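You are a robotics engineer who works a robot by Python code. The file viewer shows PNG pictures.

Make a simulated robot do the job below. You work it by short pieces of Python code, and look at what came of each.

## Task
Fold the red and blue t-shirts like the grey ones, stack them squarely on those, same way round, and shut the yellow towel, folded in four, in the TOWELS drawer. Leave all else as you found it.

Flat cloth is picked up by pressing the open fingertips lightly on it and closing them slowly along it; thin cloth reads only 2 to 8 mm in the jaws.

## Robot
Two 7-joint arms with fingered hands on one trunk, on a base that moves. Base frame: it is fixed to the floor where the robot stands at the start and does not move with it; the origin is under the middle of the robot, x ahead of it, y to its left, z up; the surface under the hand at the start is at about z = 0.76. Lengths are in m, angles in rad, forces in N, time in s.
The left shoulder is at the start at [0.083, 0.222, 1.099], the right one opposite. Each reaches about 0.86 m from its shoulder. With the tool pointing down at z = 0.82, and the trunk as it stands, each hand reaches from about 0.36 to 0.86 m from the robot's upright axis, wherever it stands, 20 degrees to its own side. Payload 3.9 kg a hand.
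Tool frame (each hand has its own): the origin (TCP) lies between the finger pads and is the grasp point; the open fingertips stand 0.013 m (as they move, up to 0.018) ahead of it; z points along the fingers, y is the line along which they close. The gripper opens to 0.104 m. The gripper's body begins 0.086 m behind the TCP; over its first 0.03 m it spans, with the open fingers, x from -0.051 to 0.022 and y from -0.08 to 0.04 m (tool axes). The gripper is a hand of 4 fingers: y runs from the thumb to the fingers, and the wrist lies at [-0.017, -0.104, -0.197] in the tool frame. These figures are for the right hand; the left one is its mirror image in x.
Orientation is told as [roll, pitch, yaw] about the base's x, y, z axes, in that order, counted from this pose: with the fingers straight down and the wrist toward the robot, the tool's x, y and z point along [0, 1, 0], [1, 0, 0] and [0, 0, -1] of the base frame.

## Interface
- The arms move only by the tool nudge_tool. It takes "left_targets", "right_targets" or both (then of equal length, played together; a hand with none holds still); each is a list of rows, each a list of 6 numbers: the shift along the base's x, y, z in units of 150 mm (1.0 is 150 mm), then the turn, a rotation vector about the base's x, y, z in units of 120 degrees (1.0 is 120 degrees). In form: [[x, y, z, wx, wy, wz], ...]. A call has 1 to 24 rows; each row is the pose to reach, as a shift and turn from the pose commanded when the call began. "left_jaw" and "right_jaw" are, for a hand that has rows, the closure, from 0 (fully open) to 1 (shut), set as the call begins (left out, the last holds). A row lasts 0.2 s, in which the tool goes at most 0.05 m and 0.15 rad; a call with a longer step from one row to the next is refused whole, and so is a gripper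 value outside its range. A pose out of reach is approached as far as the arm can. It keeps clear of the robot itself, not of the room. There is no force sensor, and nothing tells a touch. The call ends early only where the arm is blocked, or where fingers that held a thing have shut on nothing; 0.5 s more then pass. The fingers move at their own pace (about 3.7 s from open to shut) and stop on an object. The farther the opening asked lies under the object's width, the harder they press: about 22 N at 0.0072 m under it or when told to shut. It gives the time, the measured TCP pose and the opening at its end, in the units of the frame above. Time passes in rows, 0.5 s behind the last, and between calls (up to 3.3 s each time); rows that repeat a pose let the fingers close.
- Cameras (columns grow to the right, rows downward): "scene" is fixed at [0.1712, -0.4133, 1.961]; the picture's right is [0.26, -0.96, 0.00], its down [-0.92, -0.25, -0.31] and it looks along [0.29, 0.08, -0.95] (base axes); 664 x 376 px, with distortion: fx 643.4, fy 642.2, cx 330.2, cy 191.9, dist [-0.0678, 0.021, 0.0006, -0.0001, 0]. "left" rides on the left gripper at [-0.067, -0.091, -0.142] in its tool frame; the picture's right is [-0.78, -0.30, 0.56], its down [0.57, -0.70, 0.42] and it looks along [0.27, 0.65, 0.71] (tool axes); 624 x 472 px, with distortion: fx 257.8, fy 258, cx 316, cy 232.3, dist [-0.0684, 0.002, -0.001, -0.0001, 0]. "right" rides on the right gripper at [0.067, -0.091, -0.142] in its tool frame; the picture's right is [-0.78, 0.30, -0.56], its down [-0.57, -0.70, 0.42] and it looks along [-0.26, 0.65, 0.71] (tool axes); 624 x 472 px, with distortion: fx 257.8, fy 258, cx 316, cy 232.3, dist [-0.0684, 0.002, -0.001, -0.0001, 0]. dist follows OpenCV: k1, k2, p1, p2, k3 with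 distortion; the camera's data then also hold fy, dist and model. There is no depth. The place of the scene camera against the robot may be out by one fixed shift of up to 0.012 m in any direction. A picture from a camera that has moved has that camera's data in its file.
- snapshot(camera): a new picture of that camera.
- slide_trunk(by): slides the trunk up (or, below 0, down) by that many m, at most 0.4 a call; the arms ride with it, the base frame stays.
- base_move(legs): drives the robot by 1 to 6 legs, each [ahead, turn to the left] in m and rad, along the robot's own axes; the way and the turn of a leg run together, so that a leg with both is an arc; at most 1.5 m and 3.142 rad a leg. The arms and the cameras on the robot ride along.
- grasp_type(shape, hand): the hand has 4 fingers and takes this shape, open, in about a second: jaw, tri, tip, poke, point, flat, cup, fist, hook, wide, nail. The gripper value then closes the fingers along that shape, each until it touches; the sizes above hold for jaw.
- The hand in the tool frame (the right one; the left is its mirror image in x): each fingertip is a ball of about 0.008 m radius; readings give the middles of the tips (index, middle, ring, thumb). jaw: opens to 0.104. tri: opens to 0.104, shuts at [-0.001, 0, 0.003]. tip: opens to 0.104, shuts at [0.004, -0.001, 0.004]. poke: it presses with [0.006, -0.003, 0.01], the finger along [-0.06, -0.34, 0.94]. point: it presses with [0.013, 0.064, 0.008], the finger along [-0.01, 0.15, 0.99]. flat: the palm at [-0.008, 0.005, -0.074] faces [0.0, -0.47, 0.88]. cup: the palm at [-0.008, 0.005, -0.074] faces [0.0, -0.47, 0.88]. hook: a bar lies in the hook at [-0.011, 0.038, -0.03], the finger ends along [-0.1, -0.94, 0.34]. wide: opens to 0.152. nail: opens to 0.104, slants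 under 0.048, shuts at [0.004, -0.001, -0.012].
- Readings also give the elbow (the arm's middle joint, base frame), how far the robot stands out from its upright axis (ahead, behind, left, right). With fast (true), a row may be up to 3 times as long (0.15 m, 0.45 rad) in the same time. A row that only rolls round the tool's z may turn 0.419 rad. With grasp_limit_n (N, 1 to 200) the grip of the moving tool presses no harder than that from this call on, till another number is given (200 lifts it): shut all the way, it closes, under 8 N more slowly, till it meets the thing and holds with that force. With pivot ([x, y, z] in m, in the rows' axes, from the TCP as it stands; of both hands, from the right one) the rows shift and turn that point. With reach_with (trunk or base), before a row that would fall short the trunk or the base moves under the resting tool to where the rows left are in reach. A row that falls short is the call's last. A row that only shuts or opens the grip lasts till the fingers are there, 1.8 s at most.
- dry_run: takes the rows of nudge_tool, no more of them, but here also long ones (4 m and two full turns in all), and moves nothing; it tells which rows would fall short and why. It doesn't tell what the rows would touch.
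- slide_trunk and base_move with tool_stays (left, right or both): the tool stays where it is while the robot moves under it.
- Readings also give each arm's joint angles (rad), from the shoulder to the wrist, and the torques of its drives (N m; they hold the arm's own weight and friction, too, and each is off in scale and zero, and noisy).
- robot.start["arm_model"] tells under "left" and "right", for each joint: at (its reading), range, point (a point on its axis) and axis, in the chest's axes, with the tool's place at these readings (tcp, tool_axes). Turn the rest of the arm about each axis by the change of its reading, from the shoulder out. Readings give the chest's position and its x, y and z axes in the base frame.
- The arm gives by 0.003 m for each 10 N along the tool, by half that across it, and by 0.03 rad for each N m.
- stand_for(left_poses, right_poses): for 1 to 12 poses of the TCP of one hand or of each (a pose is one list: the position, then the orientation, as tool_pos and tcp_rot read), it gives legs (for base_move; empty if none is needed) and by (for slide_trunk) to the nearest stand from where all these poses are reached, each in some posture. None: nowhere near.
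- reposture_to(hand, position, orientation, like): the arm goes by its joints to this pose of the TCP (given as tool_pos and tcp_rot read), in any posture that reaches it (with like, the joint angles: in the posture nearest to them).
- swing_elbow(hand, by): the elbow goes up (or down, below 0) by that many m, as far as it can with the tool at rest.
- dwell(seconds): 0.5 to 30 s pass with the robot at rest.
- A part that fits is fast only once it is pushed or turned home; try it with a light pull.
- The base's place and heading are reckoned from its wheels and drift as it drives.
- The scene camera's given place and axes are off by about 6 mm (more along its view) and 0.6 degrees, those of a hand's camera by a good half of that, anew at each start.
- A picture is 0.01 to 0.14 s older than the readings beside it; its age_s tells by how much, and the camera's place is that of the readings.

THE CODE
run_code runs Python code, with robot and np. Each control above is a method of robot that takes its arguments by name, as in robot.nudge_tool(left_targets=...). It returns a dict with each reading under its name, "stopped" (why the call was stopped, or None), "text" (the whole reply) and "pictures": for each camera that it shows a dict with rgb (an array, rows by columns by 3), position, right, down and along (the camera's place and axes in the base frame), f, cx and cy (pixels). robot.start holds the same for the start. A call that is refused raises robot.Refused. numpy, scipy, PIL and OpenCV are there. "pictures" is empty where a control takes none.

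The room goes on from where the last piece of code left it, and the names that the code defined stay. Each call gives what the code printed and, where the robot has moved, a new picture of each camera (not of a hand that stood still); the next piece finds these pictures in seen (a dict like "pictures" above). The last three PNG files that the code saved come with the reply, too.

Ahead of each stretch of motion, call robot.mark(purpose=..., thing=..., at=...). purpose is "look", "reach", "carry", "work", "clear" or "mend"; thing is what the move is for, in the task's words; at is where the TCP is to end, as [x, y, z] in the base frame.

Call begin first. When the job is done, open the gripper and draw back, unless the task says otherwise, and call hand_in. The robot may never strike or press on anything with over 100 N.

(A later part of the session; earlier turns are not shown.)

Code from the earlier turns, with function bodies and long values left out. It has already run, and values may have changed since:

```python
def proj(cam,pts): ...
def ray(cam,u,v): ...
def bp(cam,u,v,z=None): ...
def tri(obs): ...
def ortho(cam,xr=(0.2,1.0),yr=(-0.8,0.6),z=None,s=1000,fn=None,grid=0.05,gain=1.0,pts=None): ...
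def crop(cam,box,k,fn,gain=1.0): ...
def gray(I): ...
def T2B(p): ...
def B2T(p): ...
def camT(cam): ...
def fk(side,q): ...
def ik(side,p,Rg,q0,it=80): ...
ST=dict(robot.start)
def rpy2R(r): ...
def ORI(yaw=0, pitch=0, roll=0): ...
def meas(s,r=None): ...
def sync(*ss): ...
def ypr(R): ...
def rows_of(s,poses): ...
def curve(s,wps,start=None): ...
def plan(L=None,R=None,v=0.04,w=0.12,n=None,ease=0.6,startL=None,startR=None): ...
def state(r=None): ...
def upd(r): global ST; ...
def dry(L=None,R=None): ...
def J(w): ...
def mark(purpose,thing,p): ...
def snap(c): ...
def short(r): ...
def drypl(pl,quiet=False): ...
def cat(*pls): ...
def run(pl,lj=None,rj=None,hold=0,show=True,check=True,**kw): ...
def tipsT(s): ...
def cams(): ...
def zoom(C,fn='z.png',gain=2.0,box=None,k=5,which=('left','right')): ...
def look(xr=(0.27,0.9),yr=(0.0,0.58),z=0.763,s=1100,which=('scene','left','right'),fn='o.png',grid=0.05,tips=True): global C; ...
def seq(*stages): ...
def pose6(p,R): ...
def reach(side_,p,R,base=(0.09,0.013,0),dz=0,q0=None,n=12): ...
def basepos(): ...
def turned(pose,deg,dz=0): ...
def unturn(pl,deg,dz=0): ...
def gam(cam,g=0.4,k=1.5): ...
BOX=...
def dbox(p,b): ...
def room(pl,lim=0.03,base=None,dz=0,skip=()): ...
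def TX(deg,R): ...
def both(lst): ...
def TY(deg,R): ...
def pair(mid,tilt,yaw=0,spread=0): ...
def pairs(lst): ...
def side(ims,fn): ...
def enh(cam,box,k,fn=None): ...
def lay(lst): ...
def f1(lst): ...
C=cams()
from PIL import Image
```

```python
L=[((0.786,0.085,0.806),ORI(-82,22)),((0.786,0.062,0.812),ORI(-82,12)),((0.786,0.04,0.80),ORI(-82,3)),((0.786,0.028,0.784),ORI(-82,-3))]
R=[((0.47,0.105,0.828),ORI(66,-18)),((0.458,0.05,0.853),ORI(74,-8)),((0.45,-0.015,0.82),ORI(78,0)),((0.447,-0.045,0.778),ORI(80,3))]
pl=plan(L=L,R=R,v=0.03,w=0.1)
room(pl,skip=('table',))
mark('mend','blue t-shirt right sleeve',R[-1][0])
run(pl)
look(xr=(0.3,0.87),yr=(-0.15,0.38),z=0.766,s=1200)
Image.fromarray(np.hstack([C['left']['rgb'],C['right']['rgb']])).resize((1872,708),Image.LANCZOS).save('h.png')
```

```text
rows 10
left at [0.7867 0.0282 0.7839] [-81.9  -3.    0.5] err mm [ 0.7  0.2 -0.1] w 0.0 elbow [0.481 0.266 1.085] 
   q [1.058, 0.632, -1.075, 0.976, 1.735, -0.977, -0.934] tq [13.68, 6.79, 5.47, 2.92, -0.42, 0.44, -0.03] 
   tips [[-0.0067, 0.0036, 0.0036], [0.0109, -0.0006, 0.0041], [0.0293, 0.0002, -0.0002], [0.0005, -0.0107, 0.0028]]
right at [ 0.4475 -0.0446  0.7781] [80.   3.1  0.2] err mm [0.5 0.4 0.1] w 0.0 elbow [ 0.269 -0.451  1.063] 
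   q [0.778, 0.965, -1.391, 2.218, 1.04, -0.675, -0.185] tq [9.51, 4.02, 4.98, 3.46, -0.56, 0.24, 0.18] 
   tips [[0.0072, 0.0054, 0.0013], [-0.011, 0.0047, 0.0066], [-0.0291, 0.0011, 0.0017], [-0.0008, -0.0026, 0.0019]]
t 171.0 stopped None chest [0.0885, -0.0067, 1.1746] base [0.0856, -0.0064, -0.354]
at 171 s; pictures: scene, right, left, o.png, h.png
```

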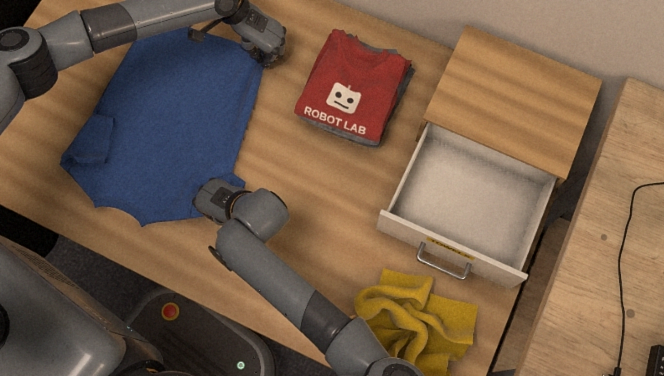

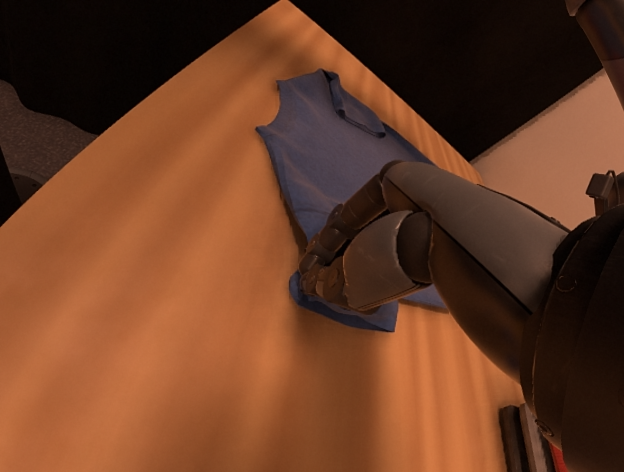

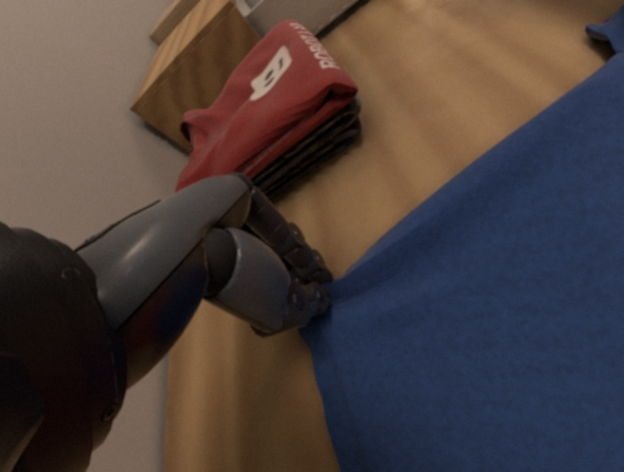

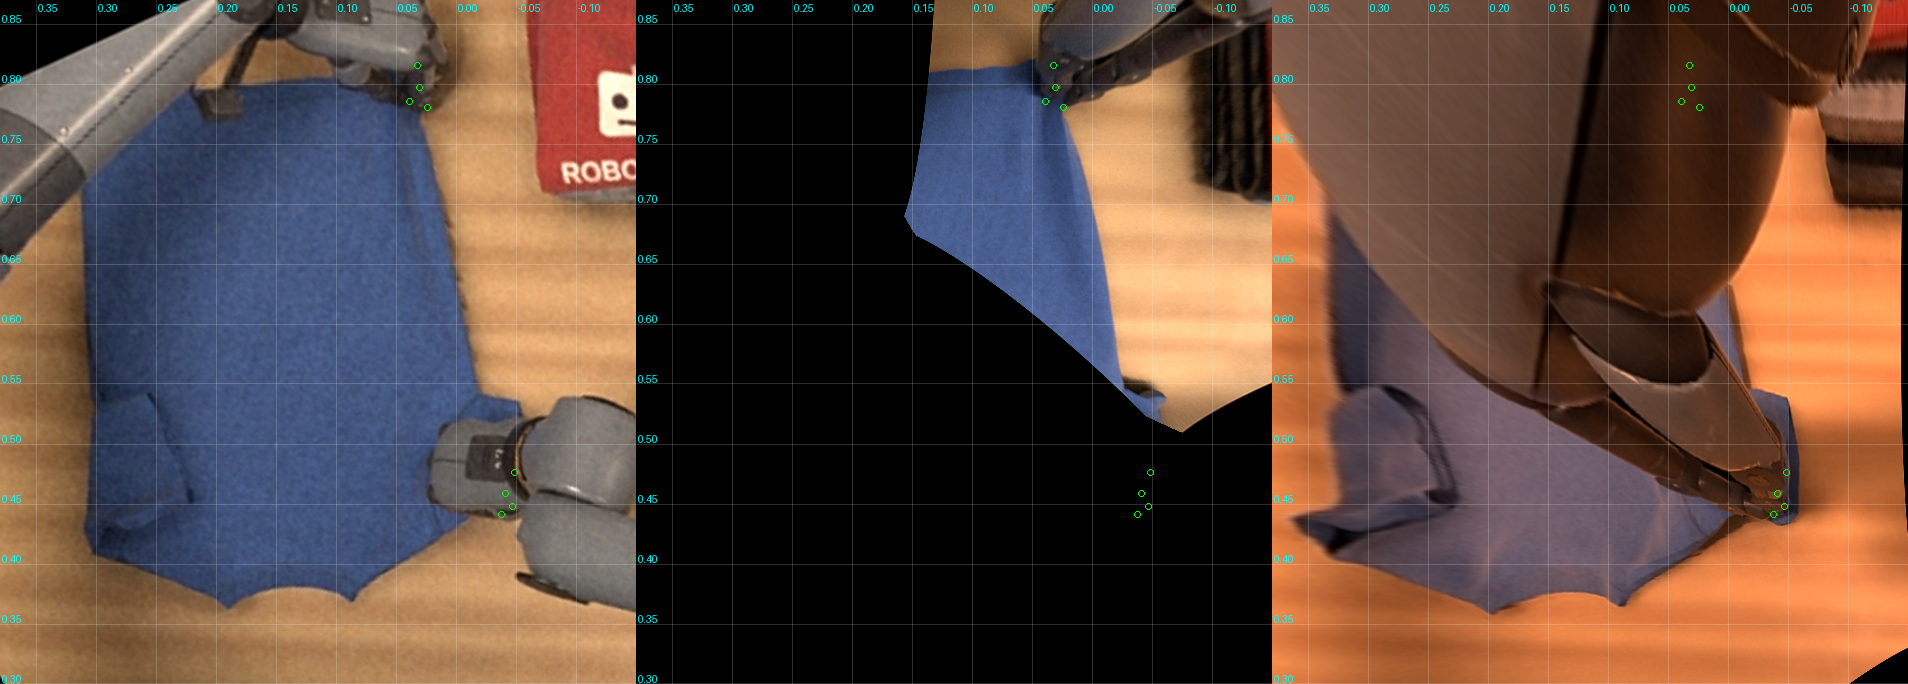

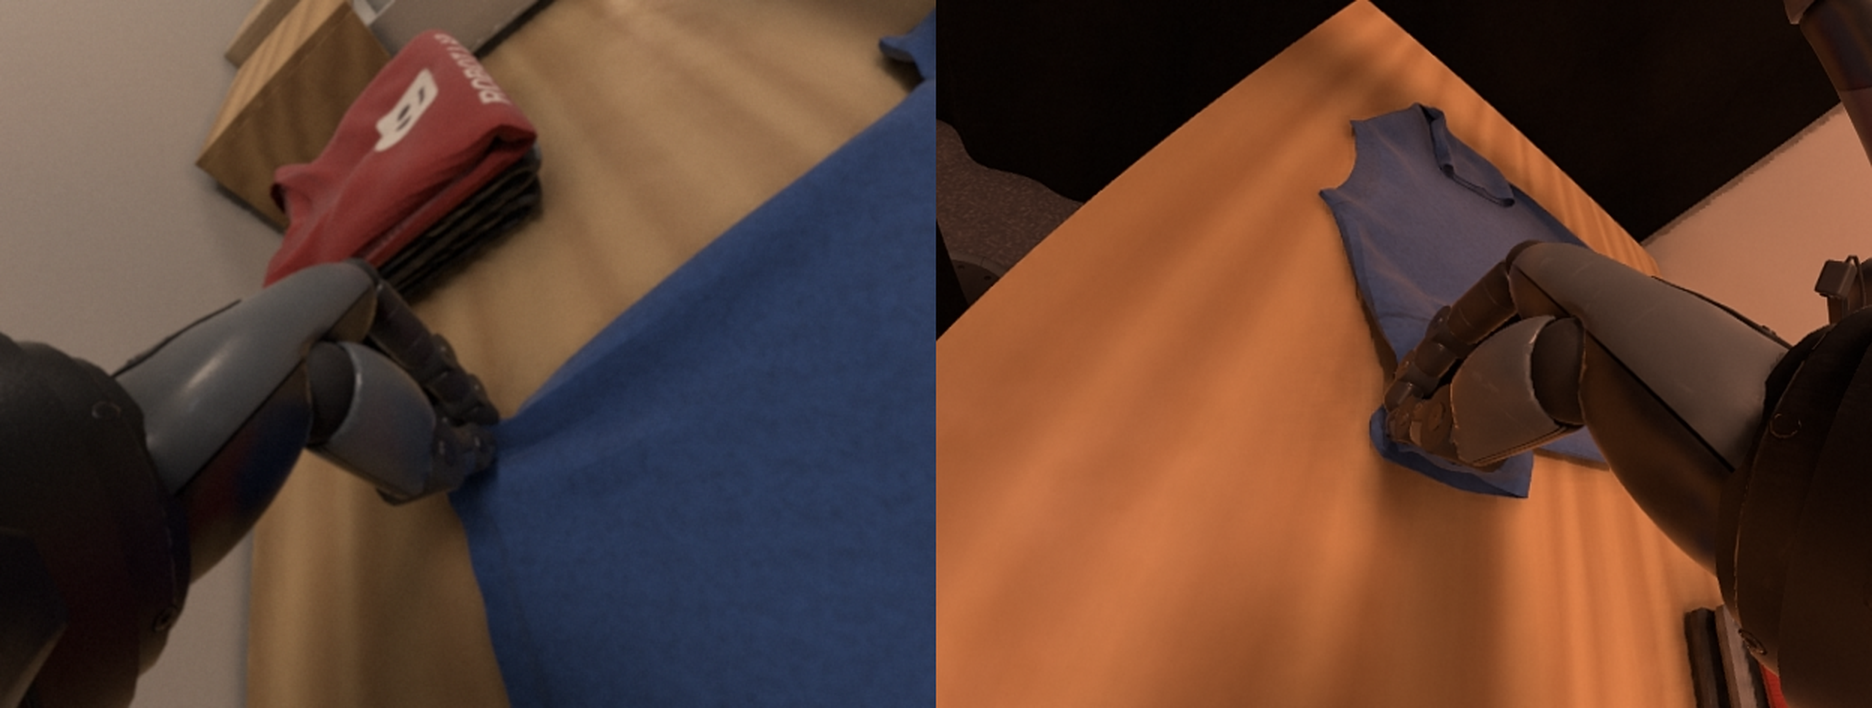

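```python
enh(C['right'],(260,170,460,350),6,'z1.png')
enh(C['scene'],(170,150,290,240),9,'z2.png')
enh(C['left'],(540,0,624,90),8,'z3.png')
```

```text
at 171 s; pictures: z1.png, z2.png, z3.png
```

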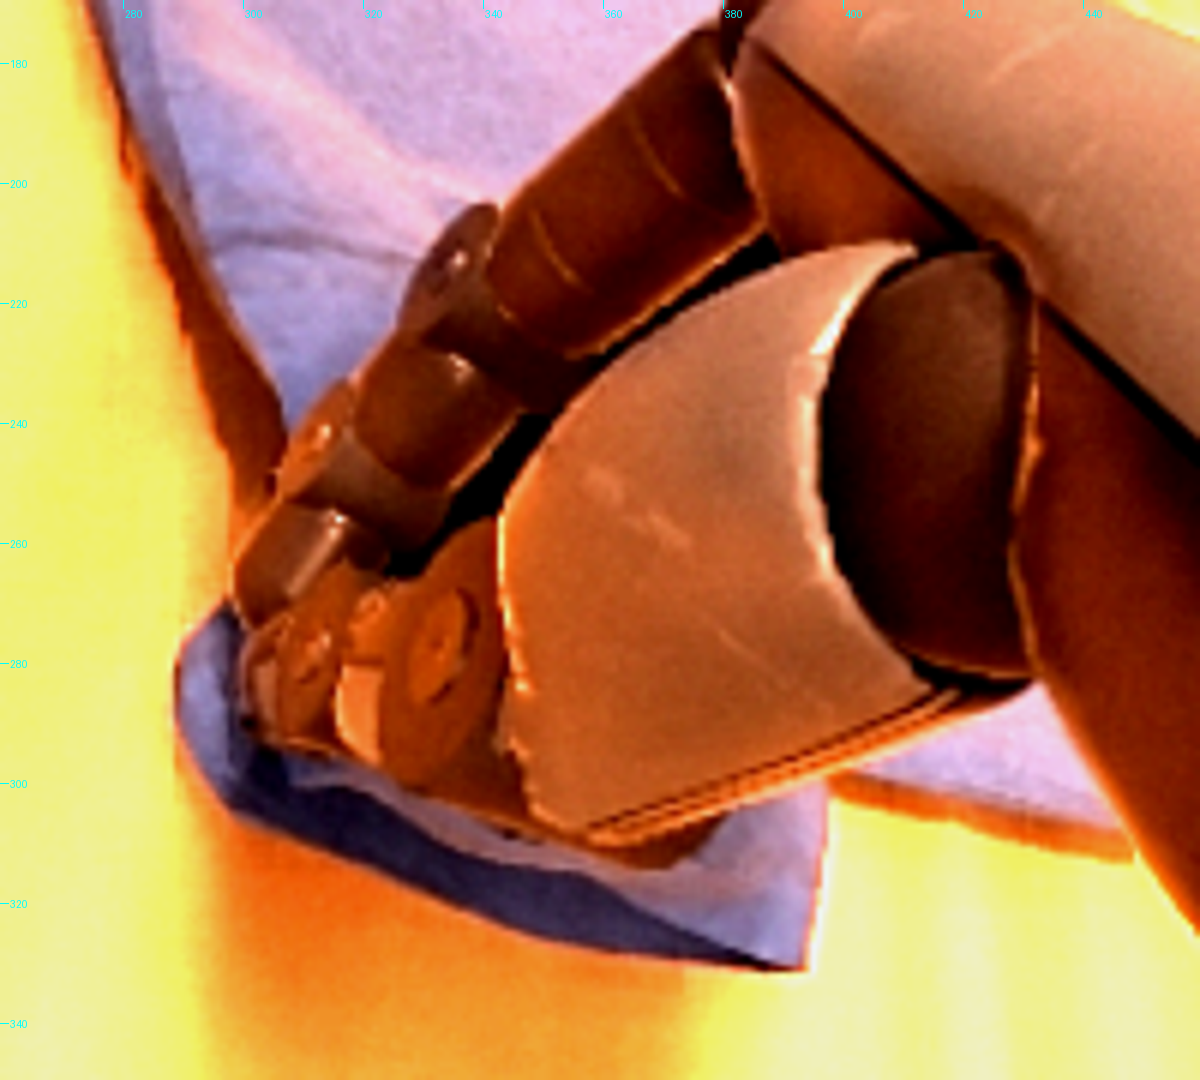

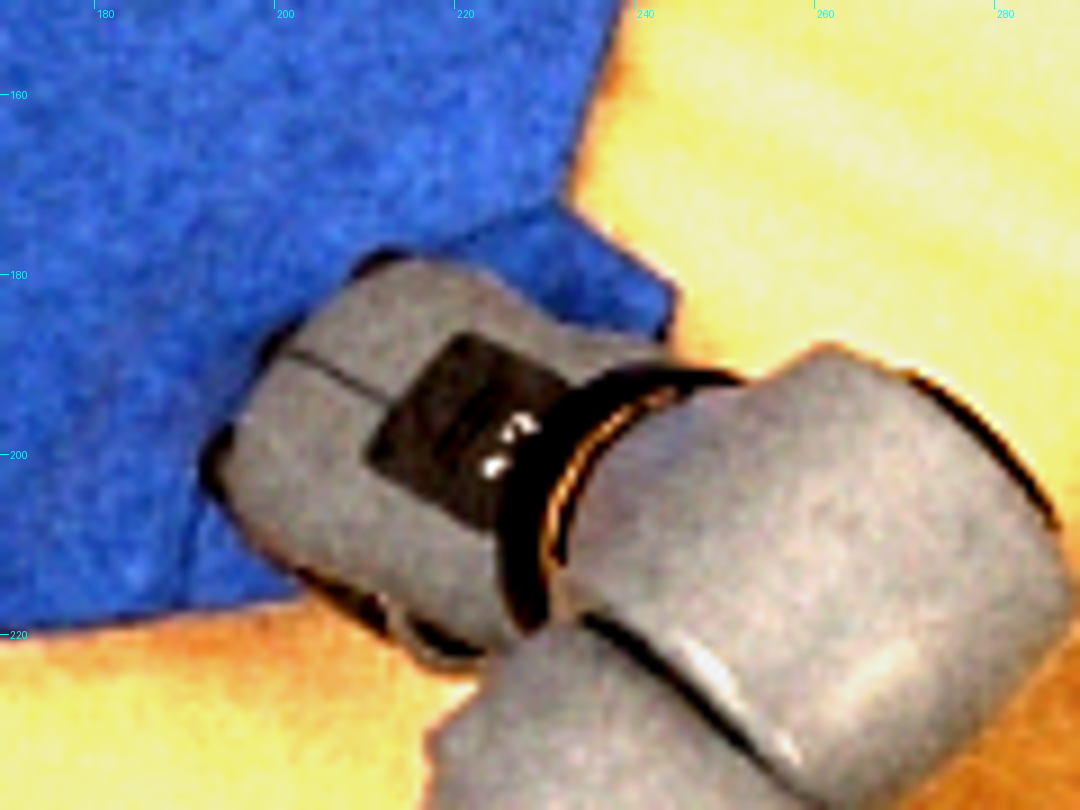

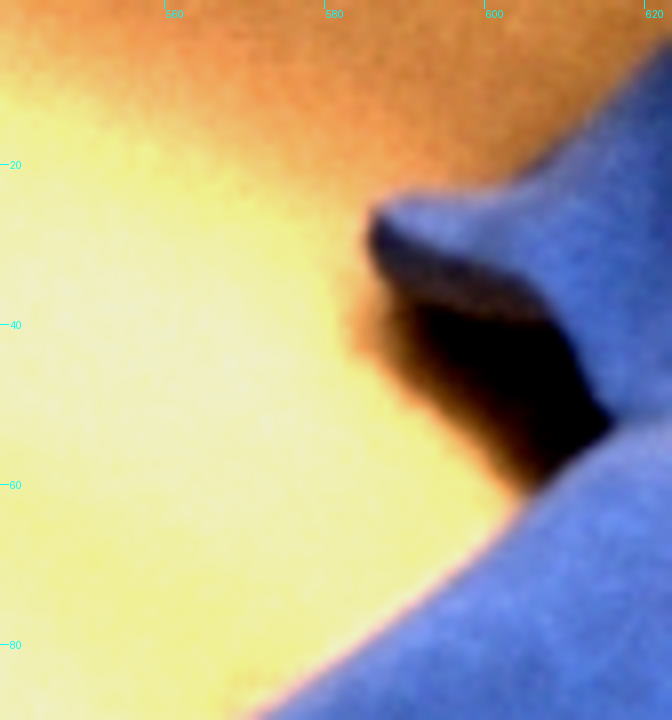

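```python
R1=[((0.4475,-0.046,0.7745),ORI(82,6))]
R2=[((0.452,-0.06,0.7755),ORI(88,9)),((0.46,-0.078,0.777),ORI(95,10))]
pl=seq(dict(R=R1,n=3),dict(R=R2,n=7))
mark('mend','blue t-shirt right sleeve',R2[-1][0])
run(pl,rj=J(0.04))
look(xr=(0.3,0.65),yr=(-0.17,0.15),z=0.766,s=1900)
enh(C['right'],(240,150,480,370),5,'z1.png')
```

```text
rows 10
left at [0.7862 0.0283 0.7841] [-81.9  -2.9   0.5] err mm [0.2 0.3 0.1] w 0.0 elbow [0.481 0.266 1.084] 
   q [1.056, 0.632, -1.075, 0.976, 1.735, -0.976, -0.935] tq [14.15, 6.41, 5.42, 2.71, -0.18, 0.31, 0.03] 
   tips [[-0.0067, 0.0036, 0.0036], [0.0109, -0.0006, 0.0041], [0.0293, 0.0002, -0.0002], [0.0005, -0.0107, 0.0028]]
right at [ 0.4591 -0.0771  0.7796] [94.7 10.   0.2] err mm [-0.9  0.9  2.6] w 0.042 elbow [ 0.278 -0.459  1.092] 
   q [0.871, 1.026, -1.339, 2.084, 1.751, -0.684, -0.941] tq [9.64, 5.45, 4.94, -0.05, -1.0, 0.01, -0.1] 
   tips [[0.0085, 0.0274, 0.0038], [-0.0113, 0.028, 0.003], [-0.0319, 0.0279, 0.0], [-0.0006, -0.0297, 0.0032]]
t 173.6 stopped None chest [0.0882, -0.0062, 1.1747] base [0.0856, -0.0064, -0.354]
at 174 s; pictures: scene, right, o.png, z1.png
```

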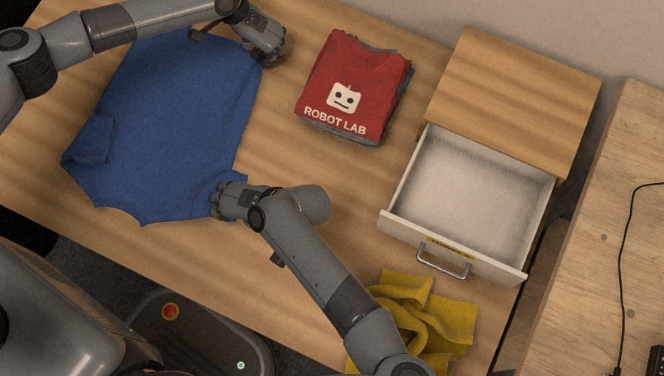

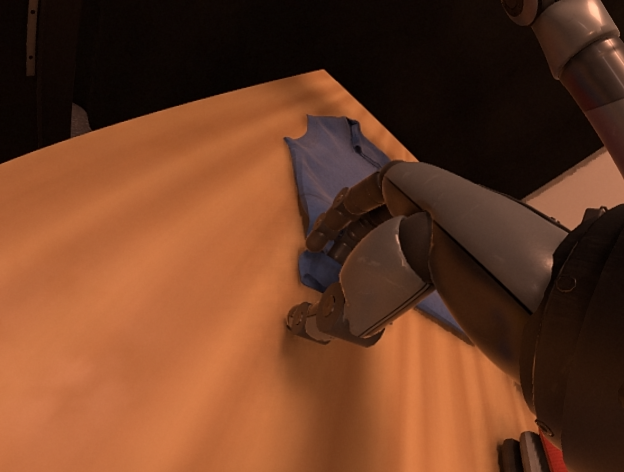

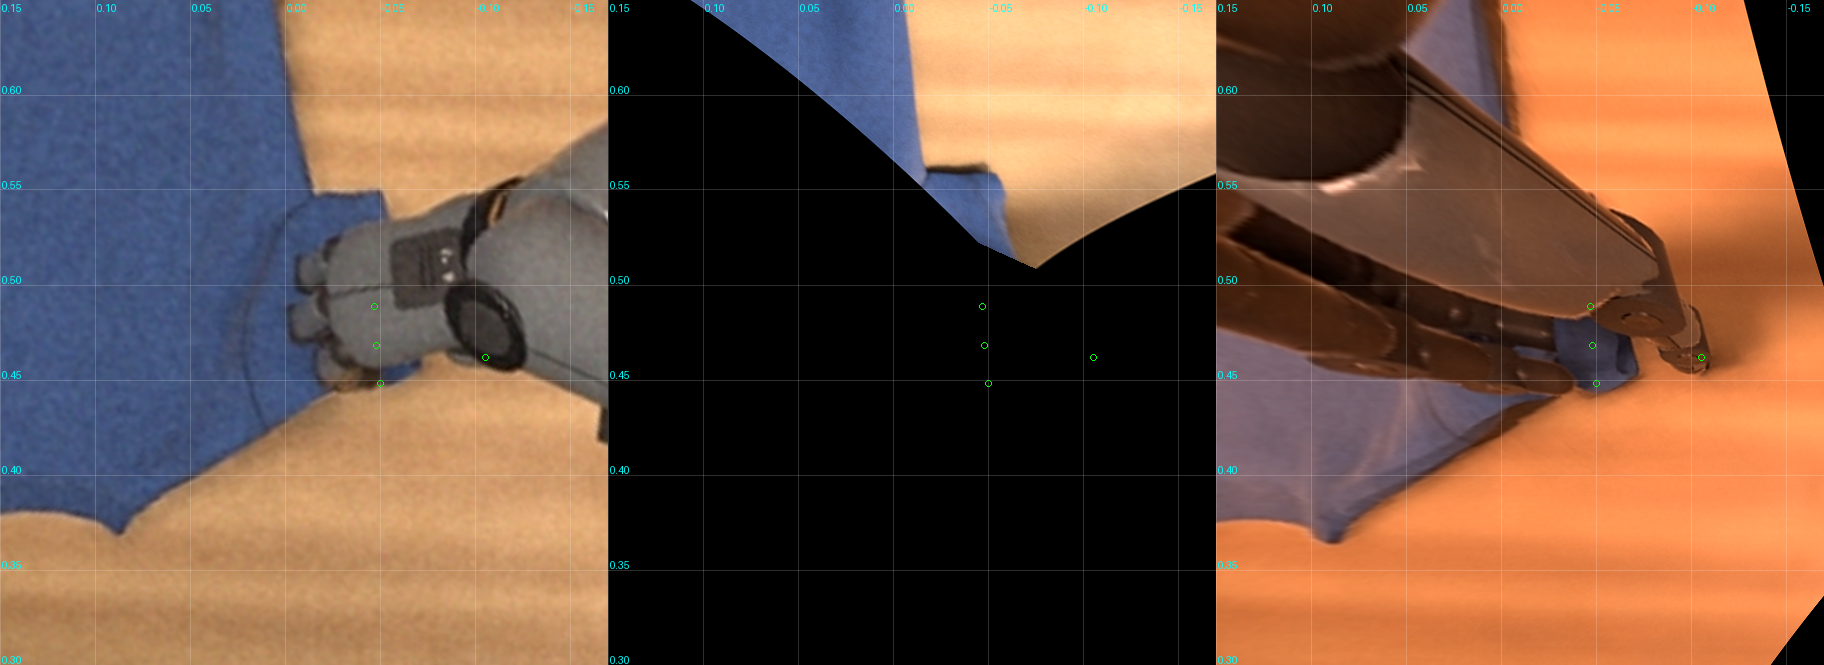

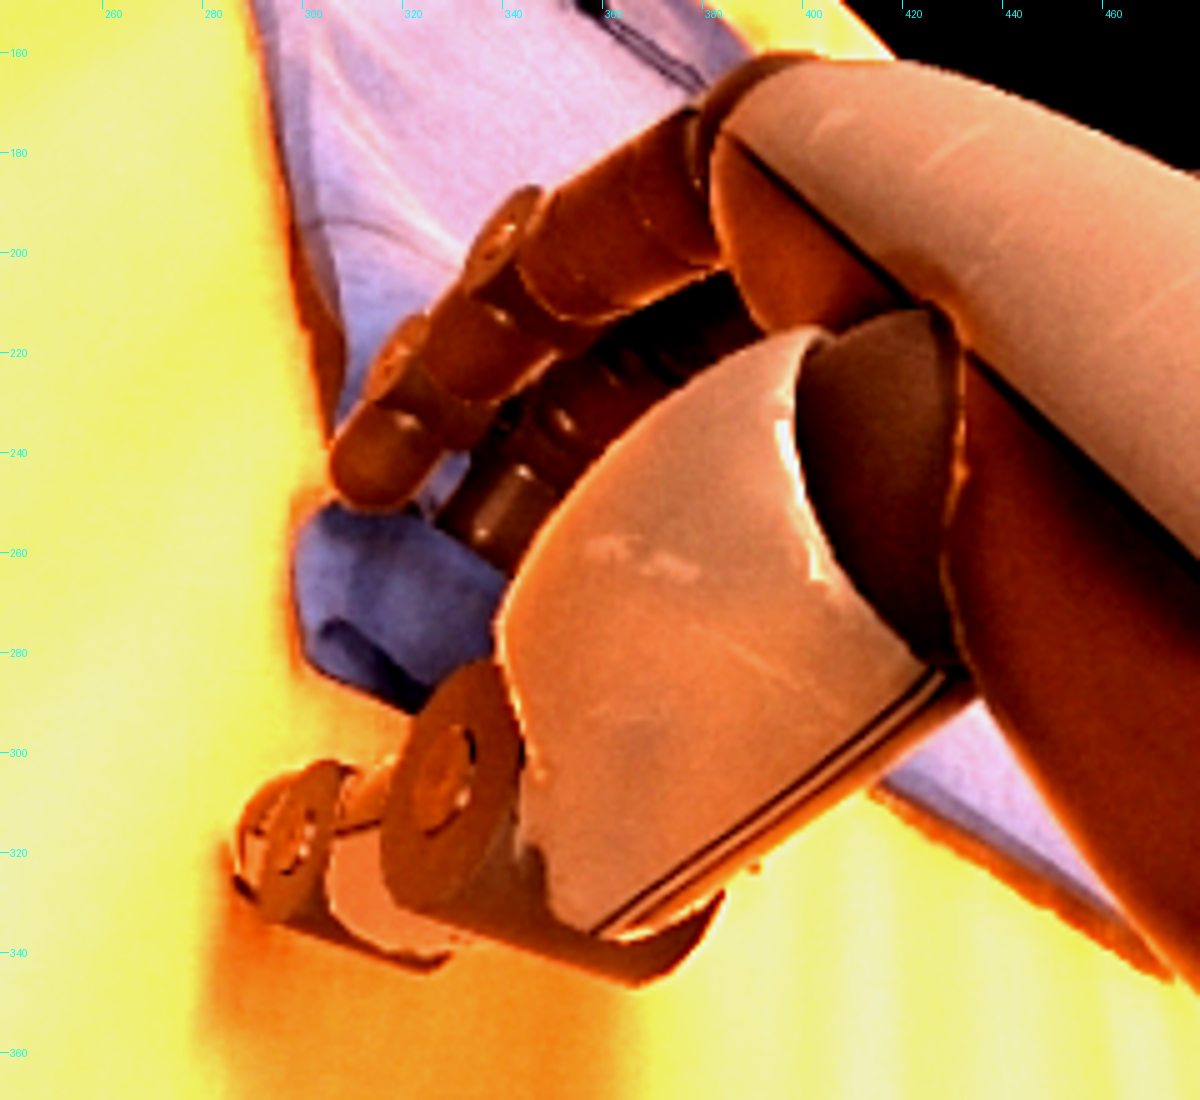

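```python
R=[((0.462,-0.074,0.80),ORI(95,6)),((0.485,-0.075,0.815),ORI(100,0))]
pl=plan(R=R,n=4)
mark('mend','blue t-shirt right sleeve',R[-1][0])
run(pl,rj=J(0.032))
look(xr=(0.3,0.65),yr=(-0.17,0.15),z=0.766,s=1900)
enh(C['right'],(220,150,460,370),5,'z1.png')
```

```text
rows 4
left at [0.7868 0.0282 0.7838] [-81.9  -2.9   0.5] err mm [ 0.8  0.2 -0.2] w 0.0 elbow [0.481 0.266 1.084] 
   q [1.056, 0.632, -1.075, 0.977, 1.735, -0.976, -0.934] tq [13.78, 5.78, 5.59, 2.38, -0.15, 0.3, -0.06] 
   tips [[-0.0067, 0.0036, 0.0036], [0.0109, -0.0006, 0.0041], [0.0293, 0.0002, -0.0002], [0.0005, -0.0107, 0.0028]]
right at [ 0.4849 -0.0746  0.814 ] [99.9  0.1  0.6] err mm [-0.1  0.4 -1. ] w 0.031 elbow [ 0.315 -0.442  1.115] 
   q [1.037, 0.956, -1.349, 2.068, 1.677, -0.866, -0.791] tq [12.92, 3.62, 7.71, 2.19, -0.41, 0.43, 0.12] 
   tips [[0.0093, 0.023, 0.0037], [-0.0111, 0.0237, 0.0035], [-0.0318, 0.0233, -0.0004], [-0.0001, -0.0236, 0.0026]]
t 174.8 stopped None chest [0.0886, -0.0066, 1.1745] base [0.0856, -0.0064, -0.354]
at 175 s; pictures: scene, right, o.png, z1.png
```

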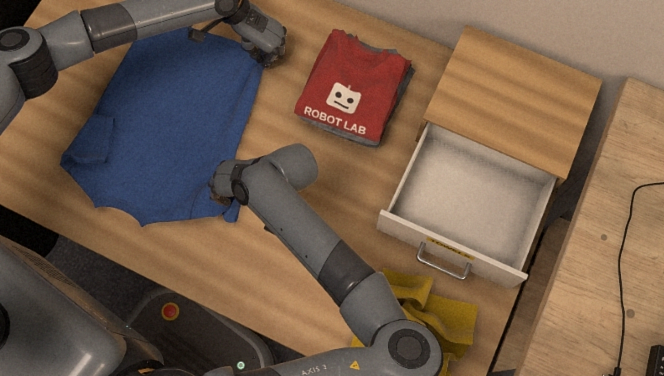

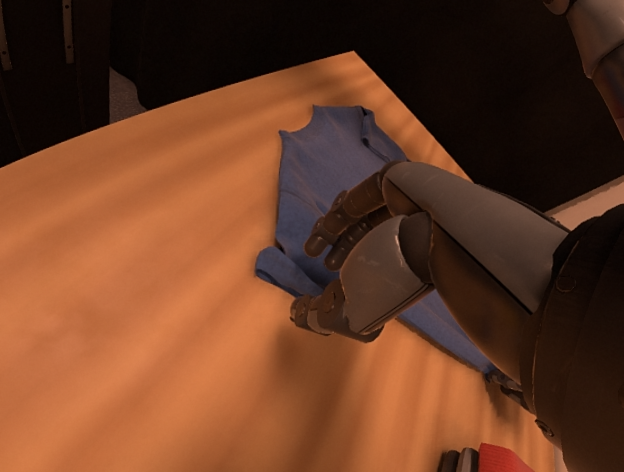

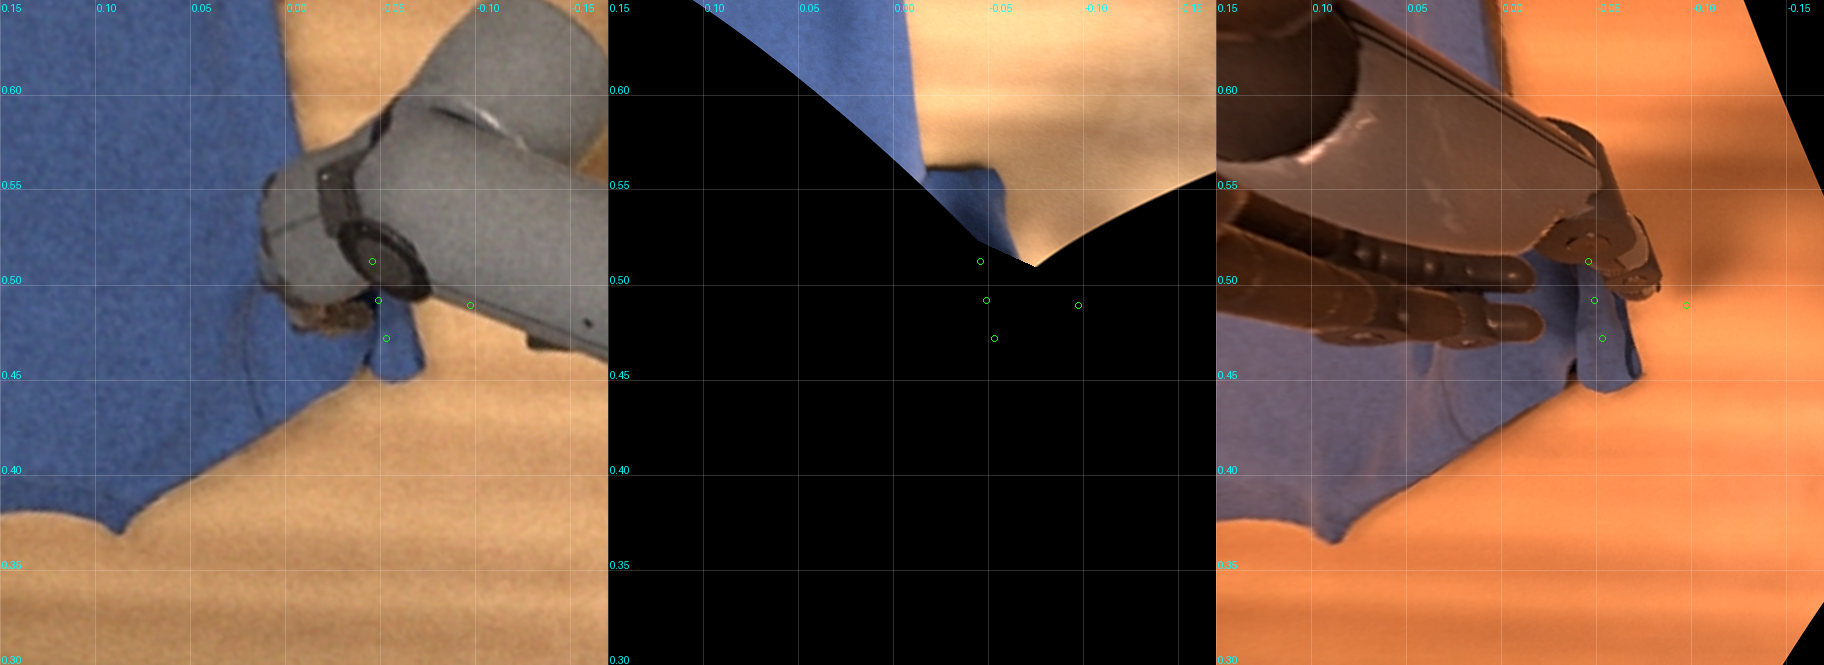

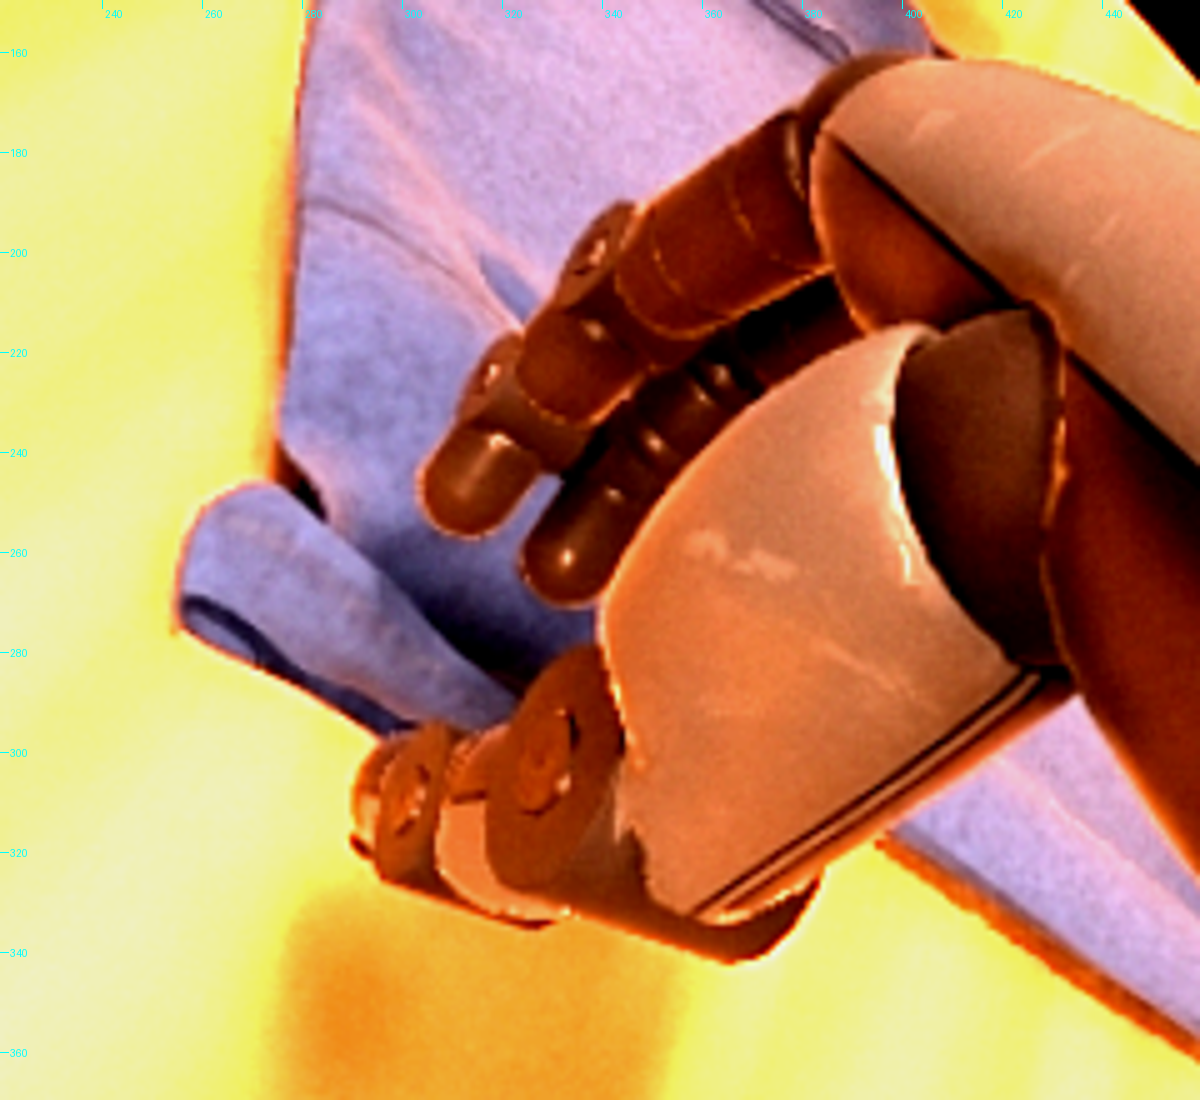

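```python
def tipat(s,i,p,R):
    t=np.array(ST[s+'_fingertips'] if s+'_fingertips' in ST else [v for k,v in ST.items() if s in k and 'tip' in k][0])[i]
    return (np.array(p)-R@t,R)
print([k for k in ST if 'tip' in k])
A=[tipat('right',3,(0.468,-0.059,0.795),ORI(104,11)),tipat('right',3,(0.467,-0.058,0.7725),ORI(105,12))]
B=[tipat('right',3,(0.483,-0.094,0.7715),ORI(116,10))]
print(A[1][0],B[0][0])
pl=seq(dict(R=A,v=0.015),dict(R=B,n=5))
mark('mend','blue t-shirt right sleeve',B[-1][0])
run(pl)
look(xr=(0.3,0.65),yr=(-0.17,0.15),z=0.766,s=1900)
enh(C['right'],(220,150,460,370),5,'z1.png')
```

```text
['left_fingertips', 'right_fingertips']
[ 0.46106867 -0.03625033  0.7799499 ] [ 0.47291965 -0.07356034  0.7781586 ]
rows 11
left at [0.7865 0.0285 0.7839] [-81.9  -2.9   0.5] err mm [ 0.5  0.5 -0.1] w 0.0 elbow [0.481 0.266 1.084] 
   q [1.056, 0.632, -1.075, 0.977, 1.735, -0.977, -0.934] tq [14.12, 5.79, 5.55, 2.64, -0.19, 0.29, 0.0] 
   tips [[-0.0067, 0.0036, 0.0036], [0.0109, -0.0006, 0.0041], [0.0293, 0.0002, -0.0002], [0.0005, -0.0107, 0.0028]]
right at [ 0.4727 -0.0723  0.7804] [115.9  10.1   0.4] err mm [-0.2  1.2  2.2] w 0.0328 elbow [ 0.316 -0.424  1.076] 
   q [0.93, 0.845, -1.264, 1.841, 1.962, -1.045, -1.323] tq [12.13, 4.42, 5.19, 1.11, -0.66, -0.15, 0.18] 
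   tips [[0.0093, 0.023, 0.0037], [-0.0111, 0.0237, 0.0035], [-0.0326, 0.024, -0.0009], [-0.0001, -0.0236, 0.0026]]
t 177.5 stopped None chest [0.0882, -0.0062, 1.174] base [0.0856, -0.0064, -0.354]
at 177 s; pictures: scene, right, o.png, z1.png
```

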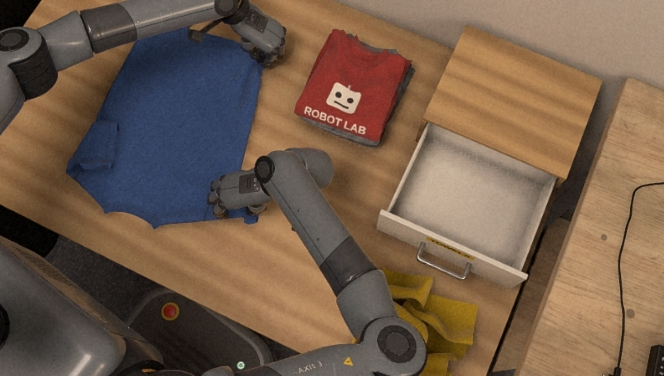

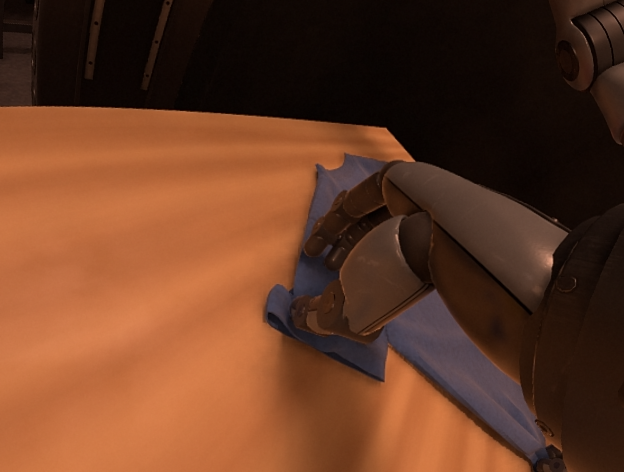

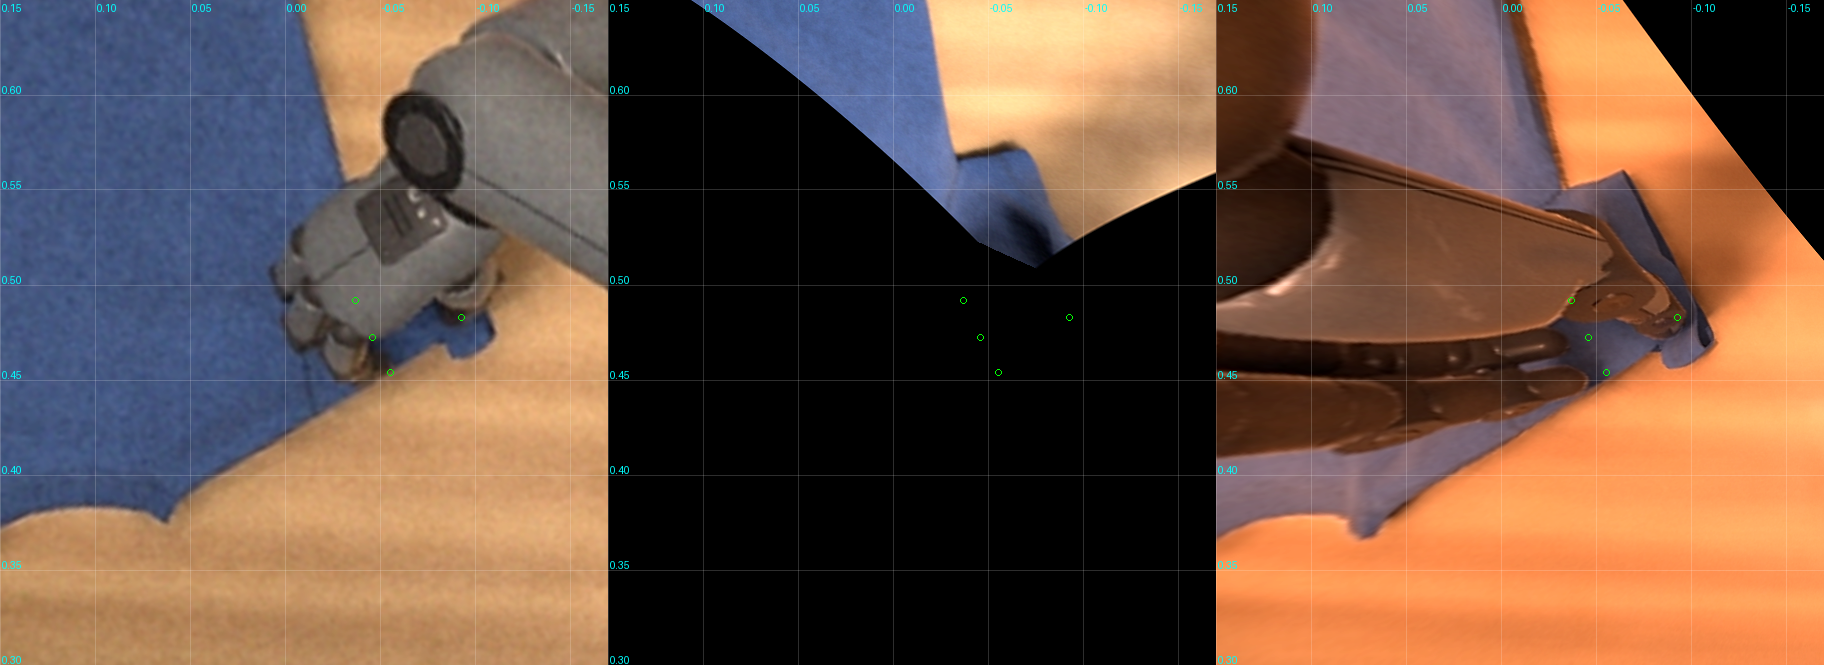

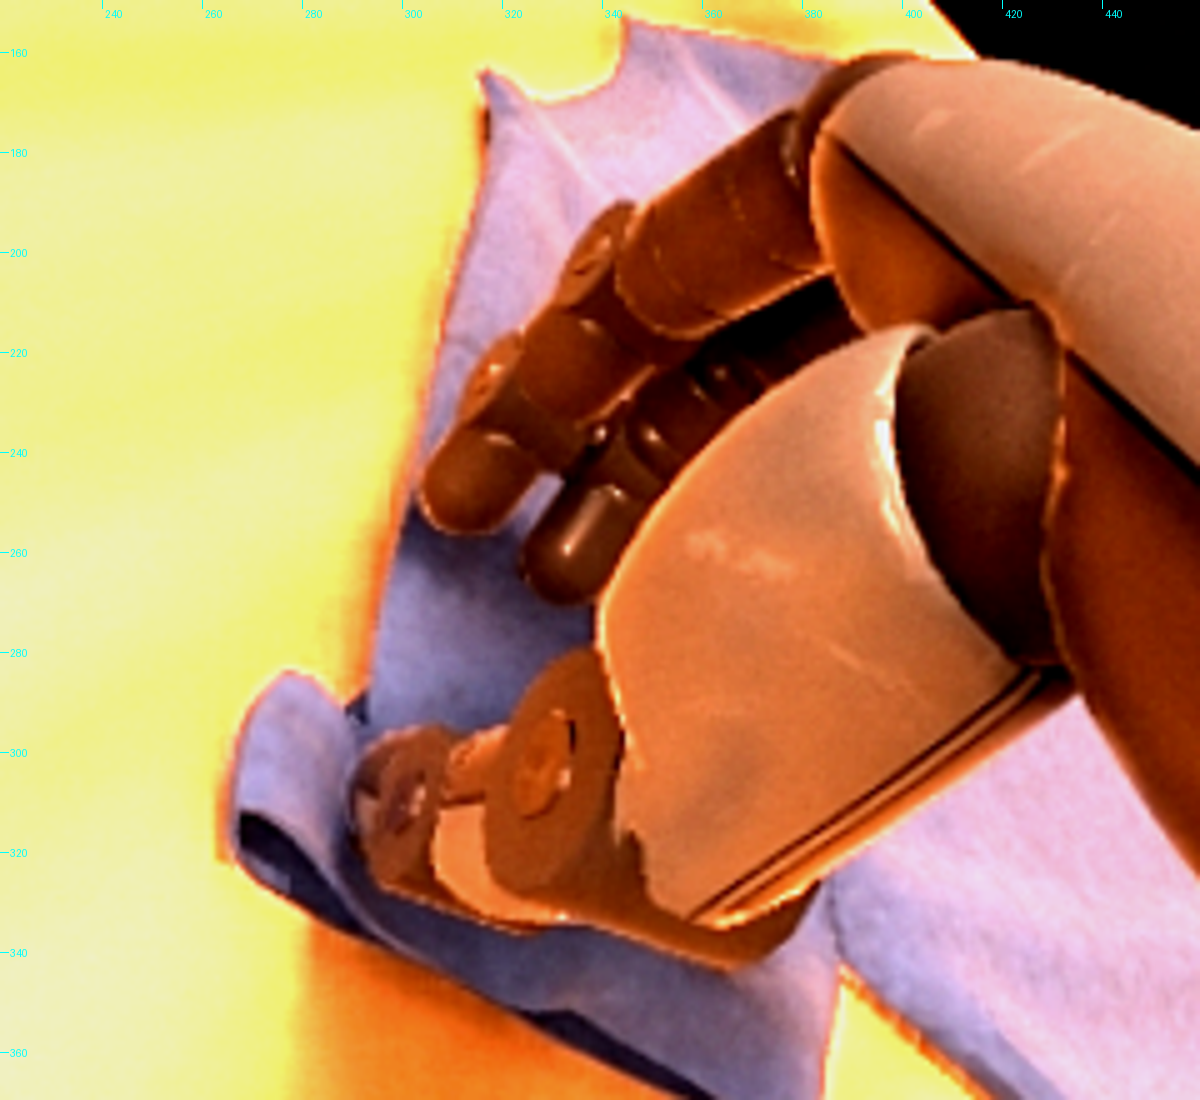

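```python
Rr=[((0.4765,-0.0785,0.7735),ORI(116,3))]
mark('mend','blue t-shirt right sleeve',Rr[-1][0])
run(plan(R=Rr,n=2),rj=J(0.026),show=False)
run(plan(R=[((0.4755,-0.077,0.7735),ORI(116,3))],n=2),rj=1,hold=3)
look(xr=(0.3,0.87),yr=(-0.15,0.38),z=0.766,s=1200)
enh(C['right'],(220,150,460,370),5,'z1.png')
ortho(C['scene'],xr=(0.3,0.87),yr=(-0.15,0.38),z=0.766,s=1900,gain=1.3,fn='z2.png')
```

```text
rows 5
left at [0.7865 0.0282 0.7839] [-81.9  -2.9   0.5] err mm [ 0.5  0.2 -0.1] w 0.0 elbow [0.481 0.266 1.084] 
   q [1.056, 0.634, -1.075, 0.977, 1.735, -0.977, -0.934] tq [14.06, 5.94, 5.42, 2.45, -0.19, 0.28, -0.01] 
   tips [[-0.0067, 0.0036, 0.0036], [0.0109, -0.0006, 0.0041], [0.0293, 0.0002, -0.0002], [0.0005, -0.0107, 0.0028]]
right at [ 0.4763 -0.0772  0.7738] [116.    2.9   0.2] err mm [ 0.8 -0.2  0.3] w 0.0031 elbow [ 0.324 -0.422  1.085] 
   q [0.977, 0.843, -1.33, 1.892, 1.82, -1.014, -1.203] tq [12.45, 4.29, 6.48, 1.5, -0.46, 0.01, 0.08] 
   tips [[0.0077, 0.0079, 0.0024], [-0.0106, 0.0058, 0.002], [-0.0301, 0.0035, 0.0002], [-0.0005, 0.0023, -0.0017]]
t 180.2 stopped None chest [0.0882, -0.0066, 1.1742] base [0.0856, -0.0064, -0.354]
at 180 s; pictures: scene, right, o.png, z1.png, z2.png
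```

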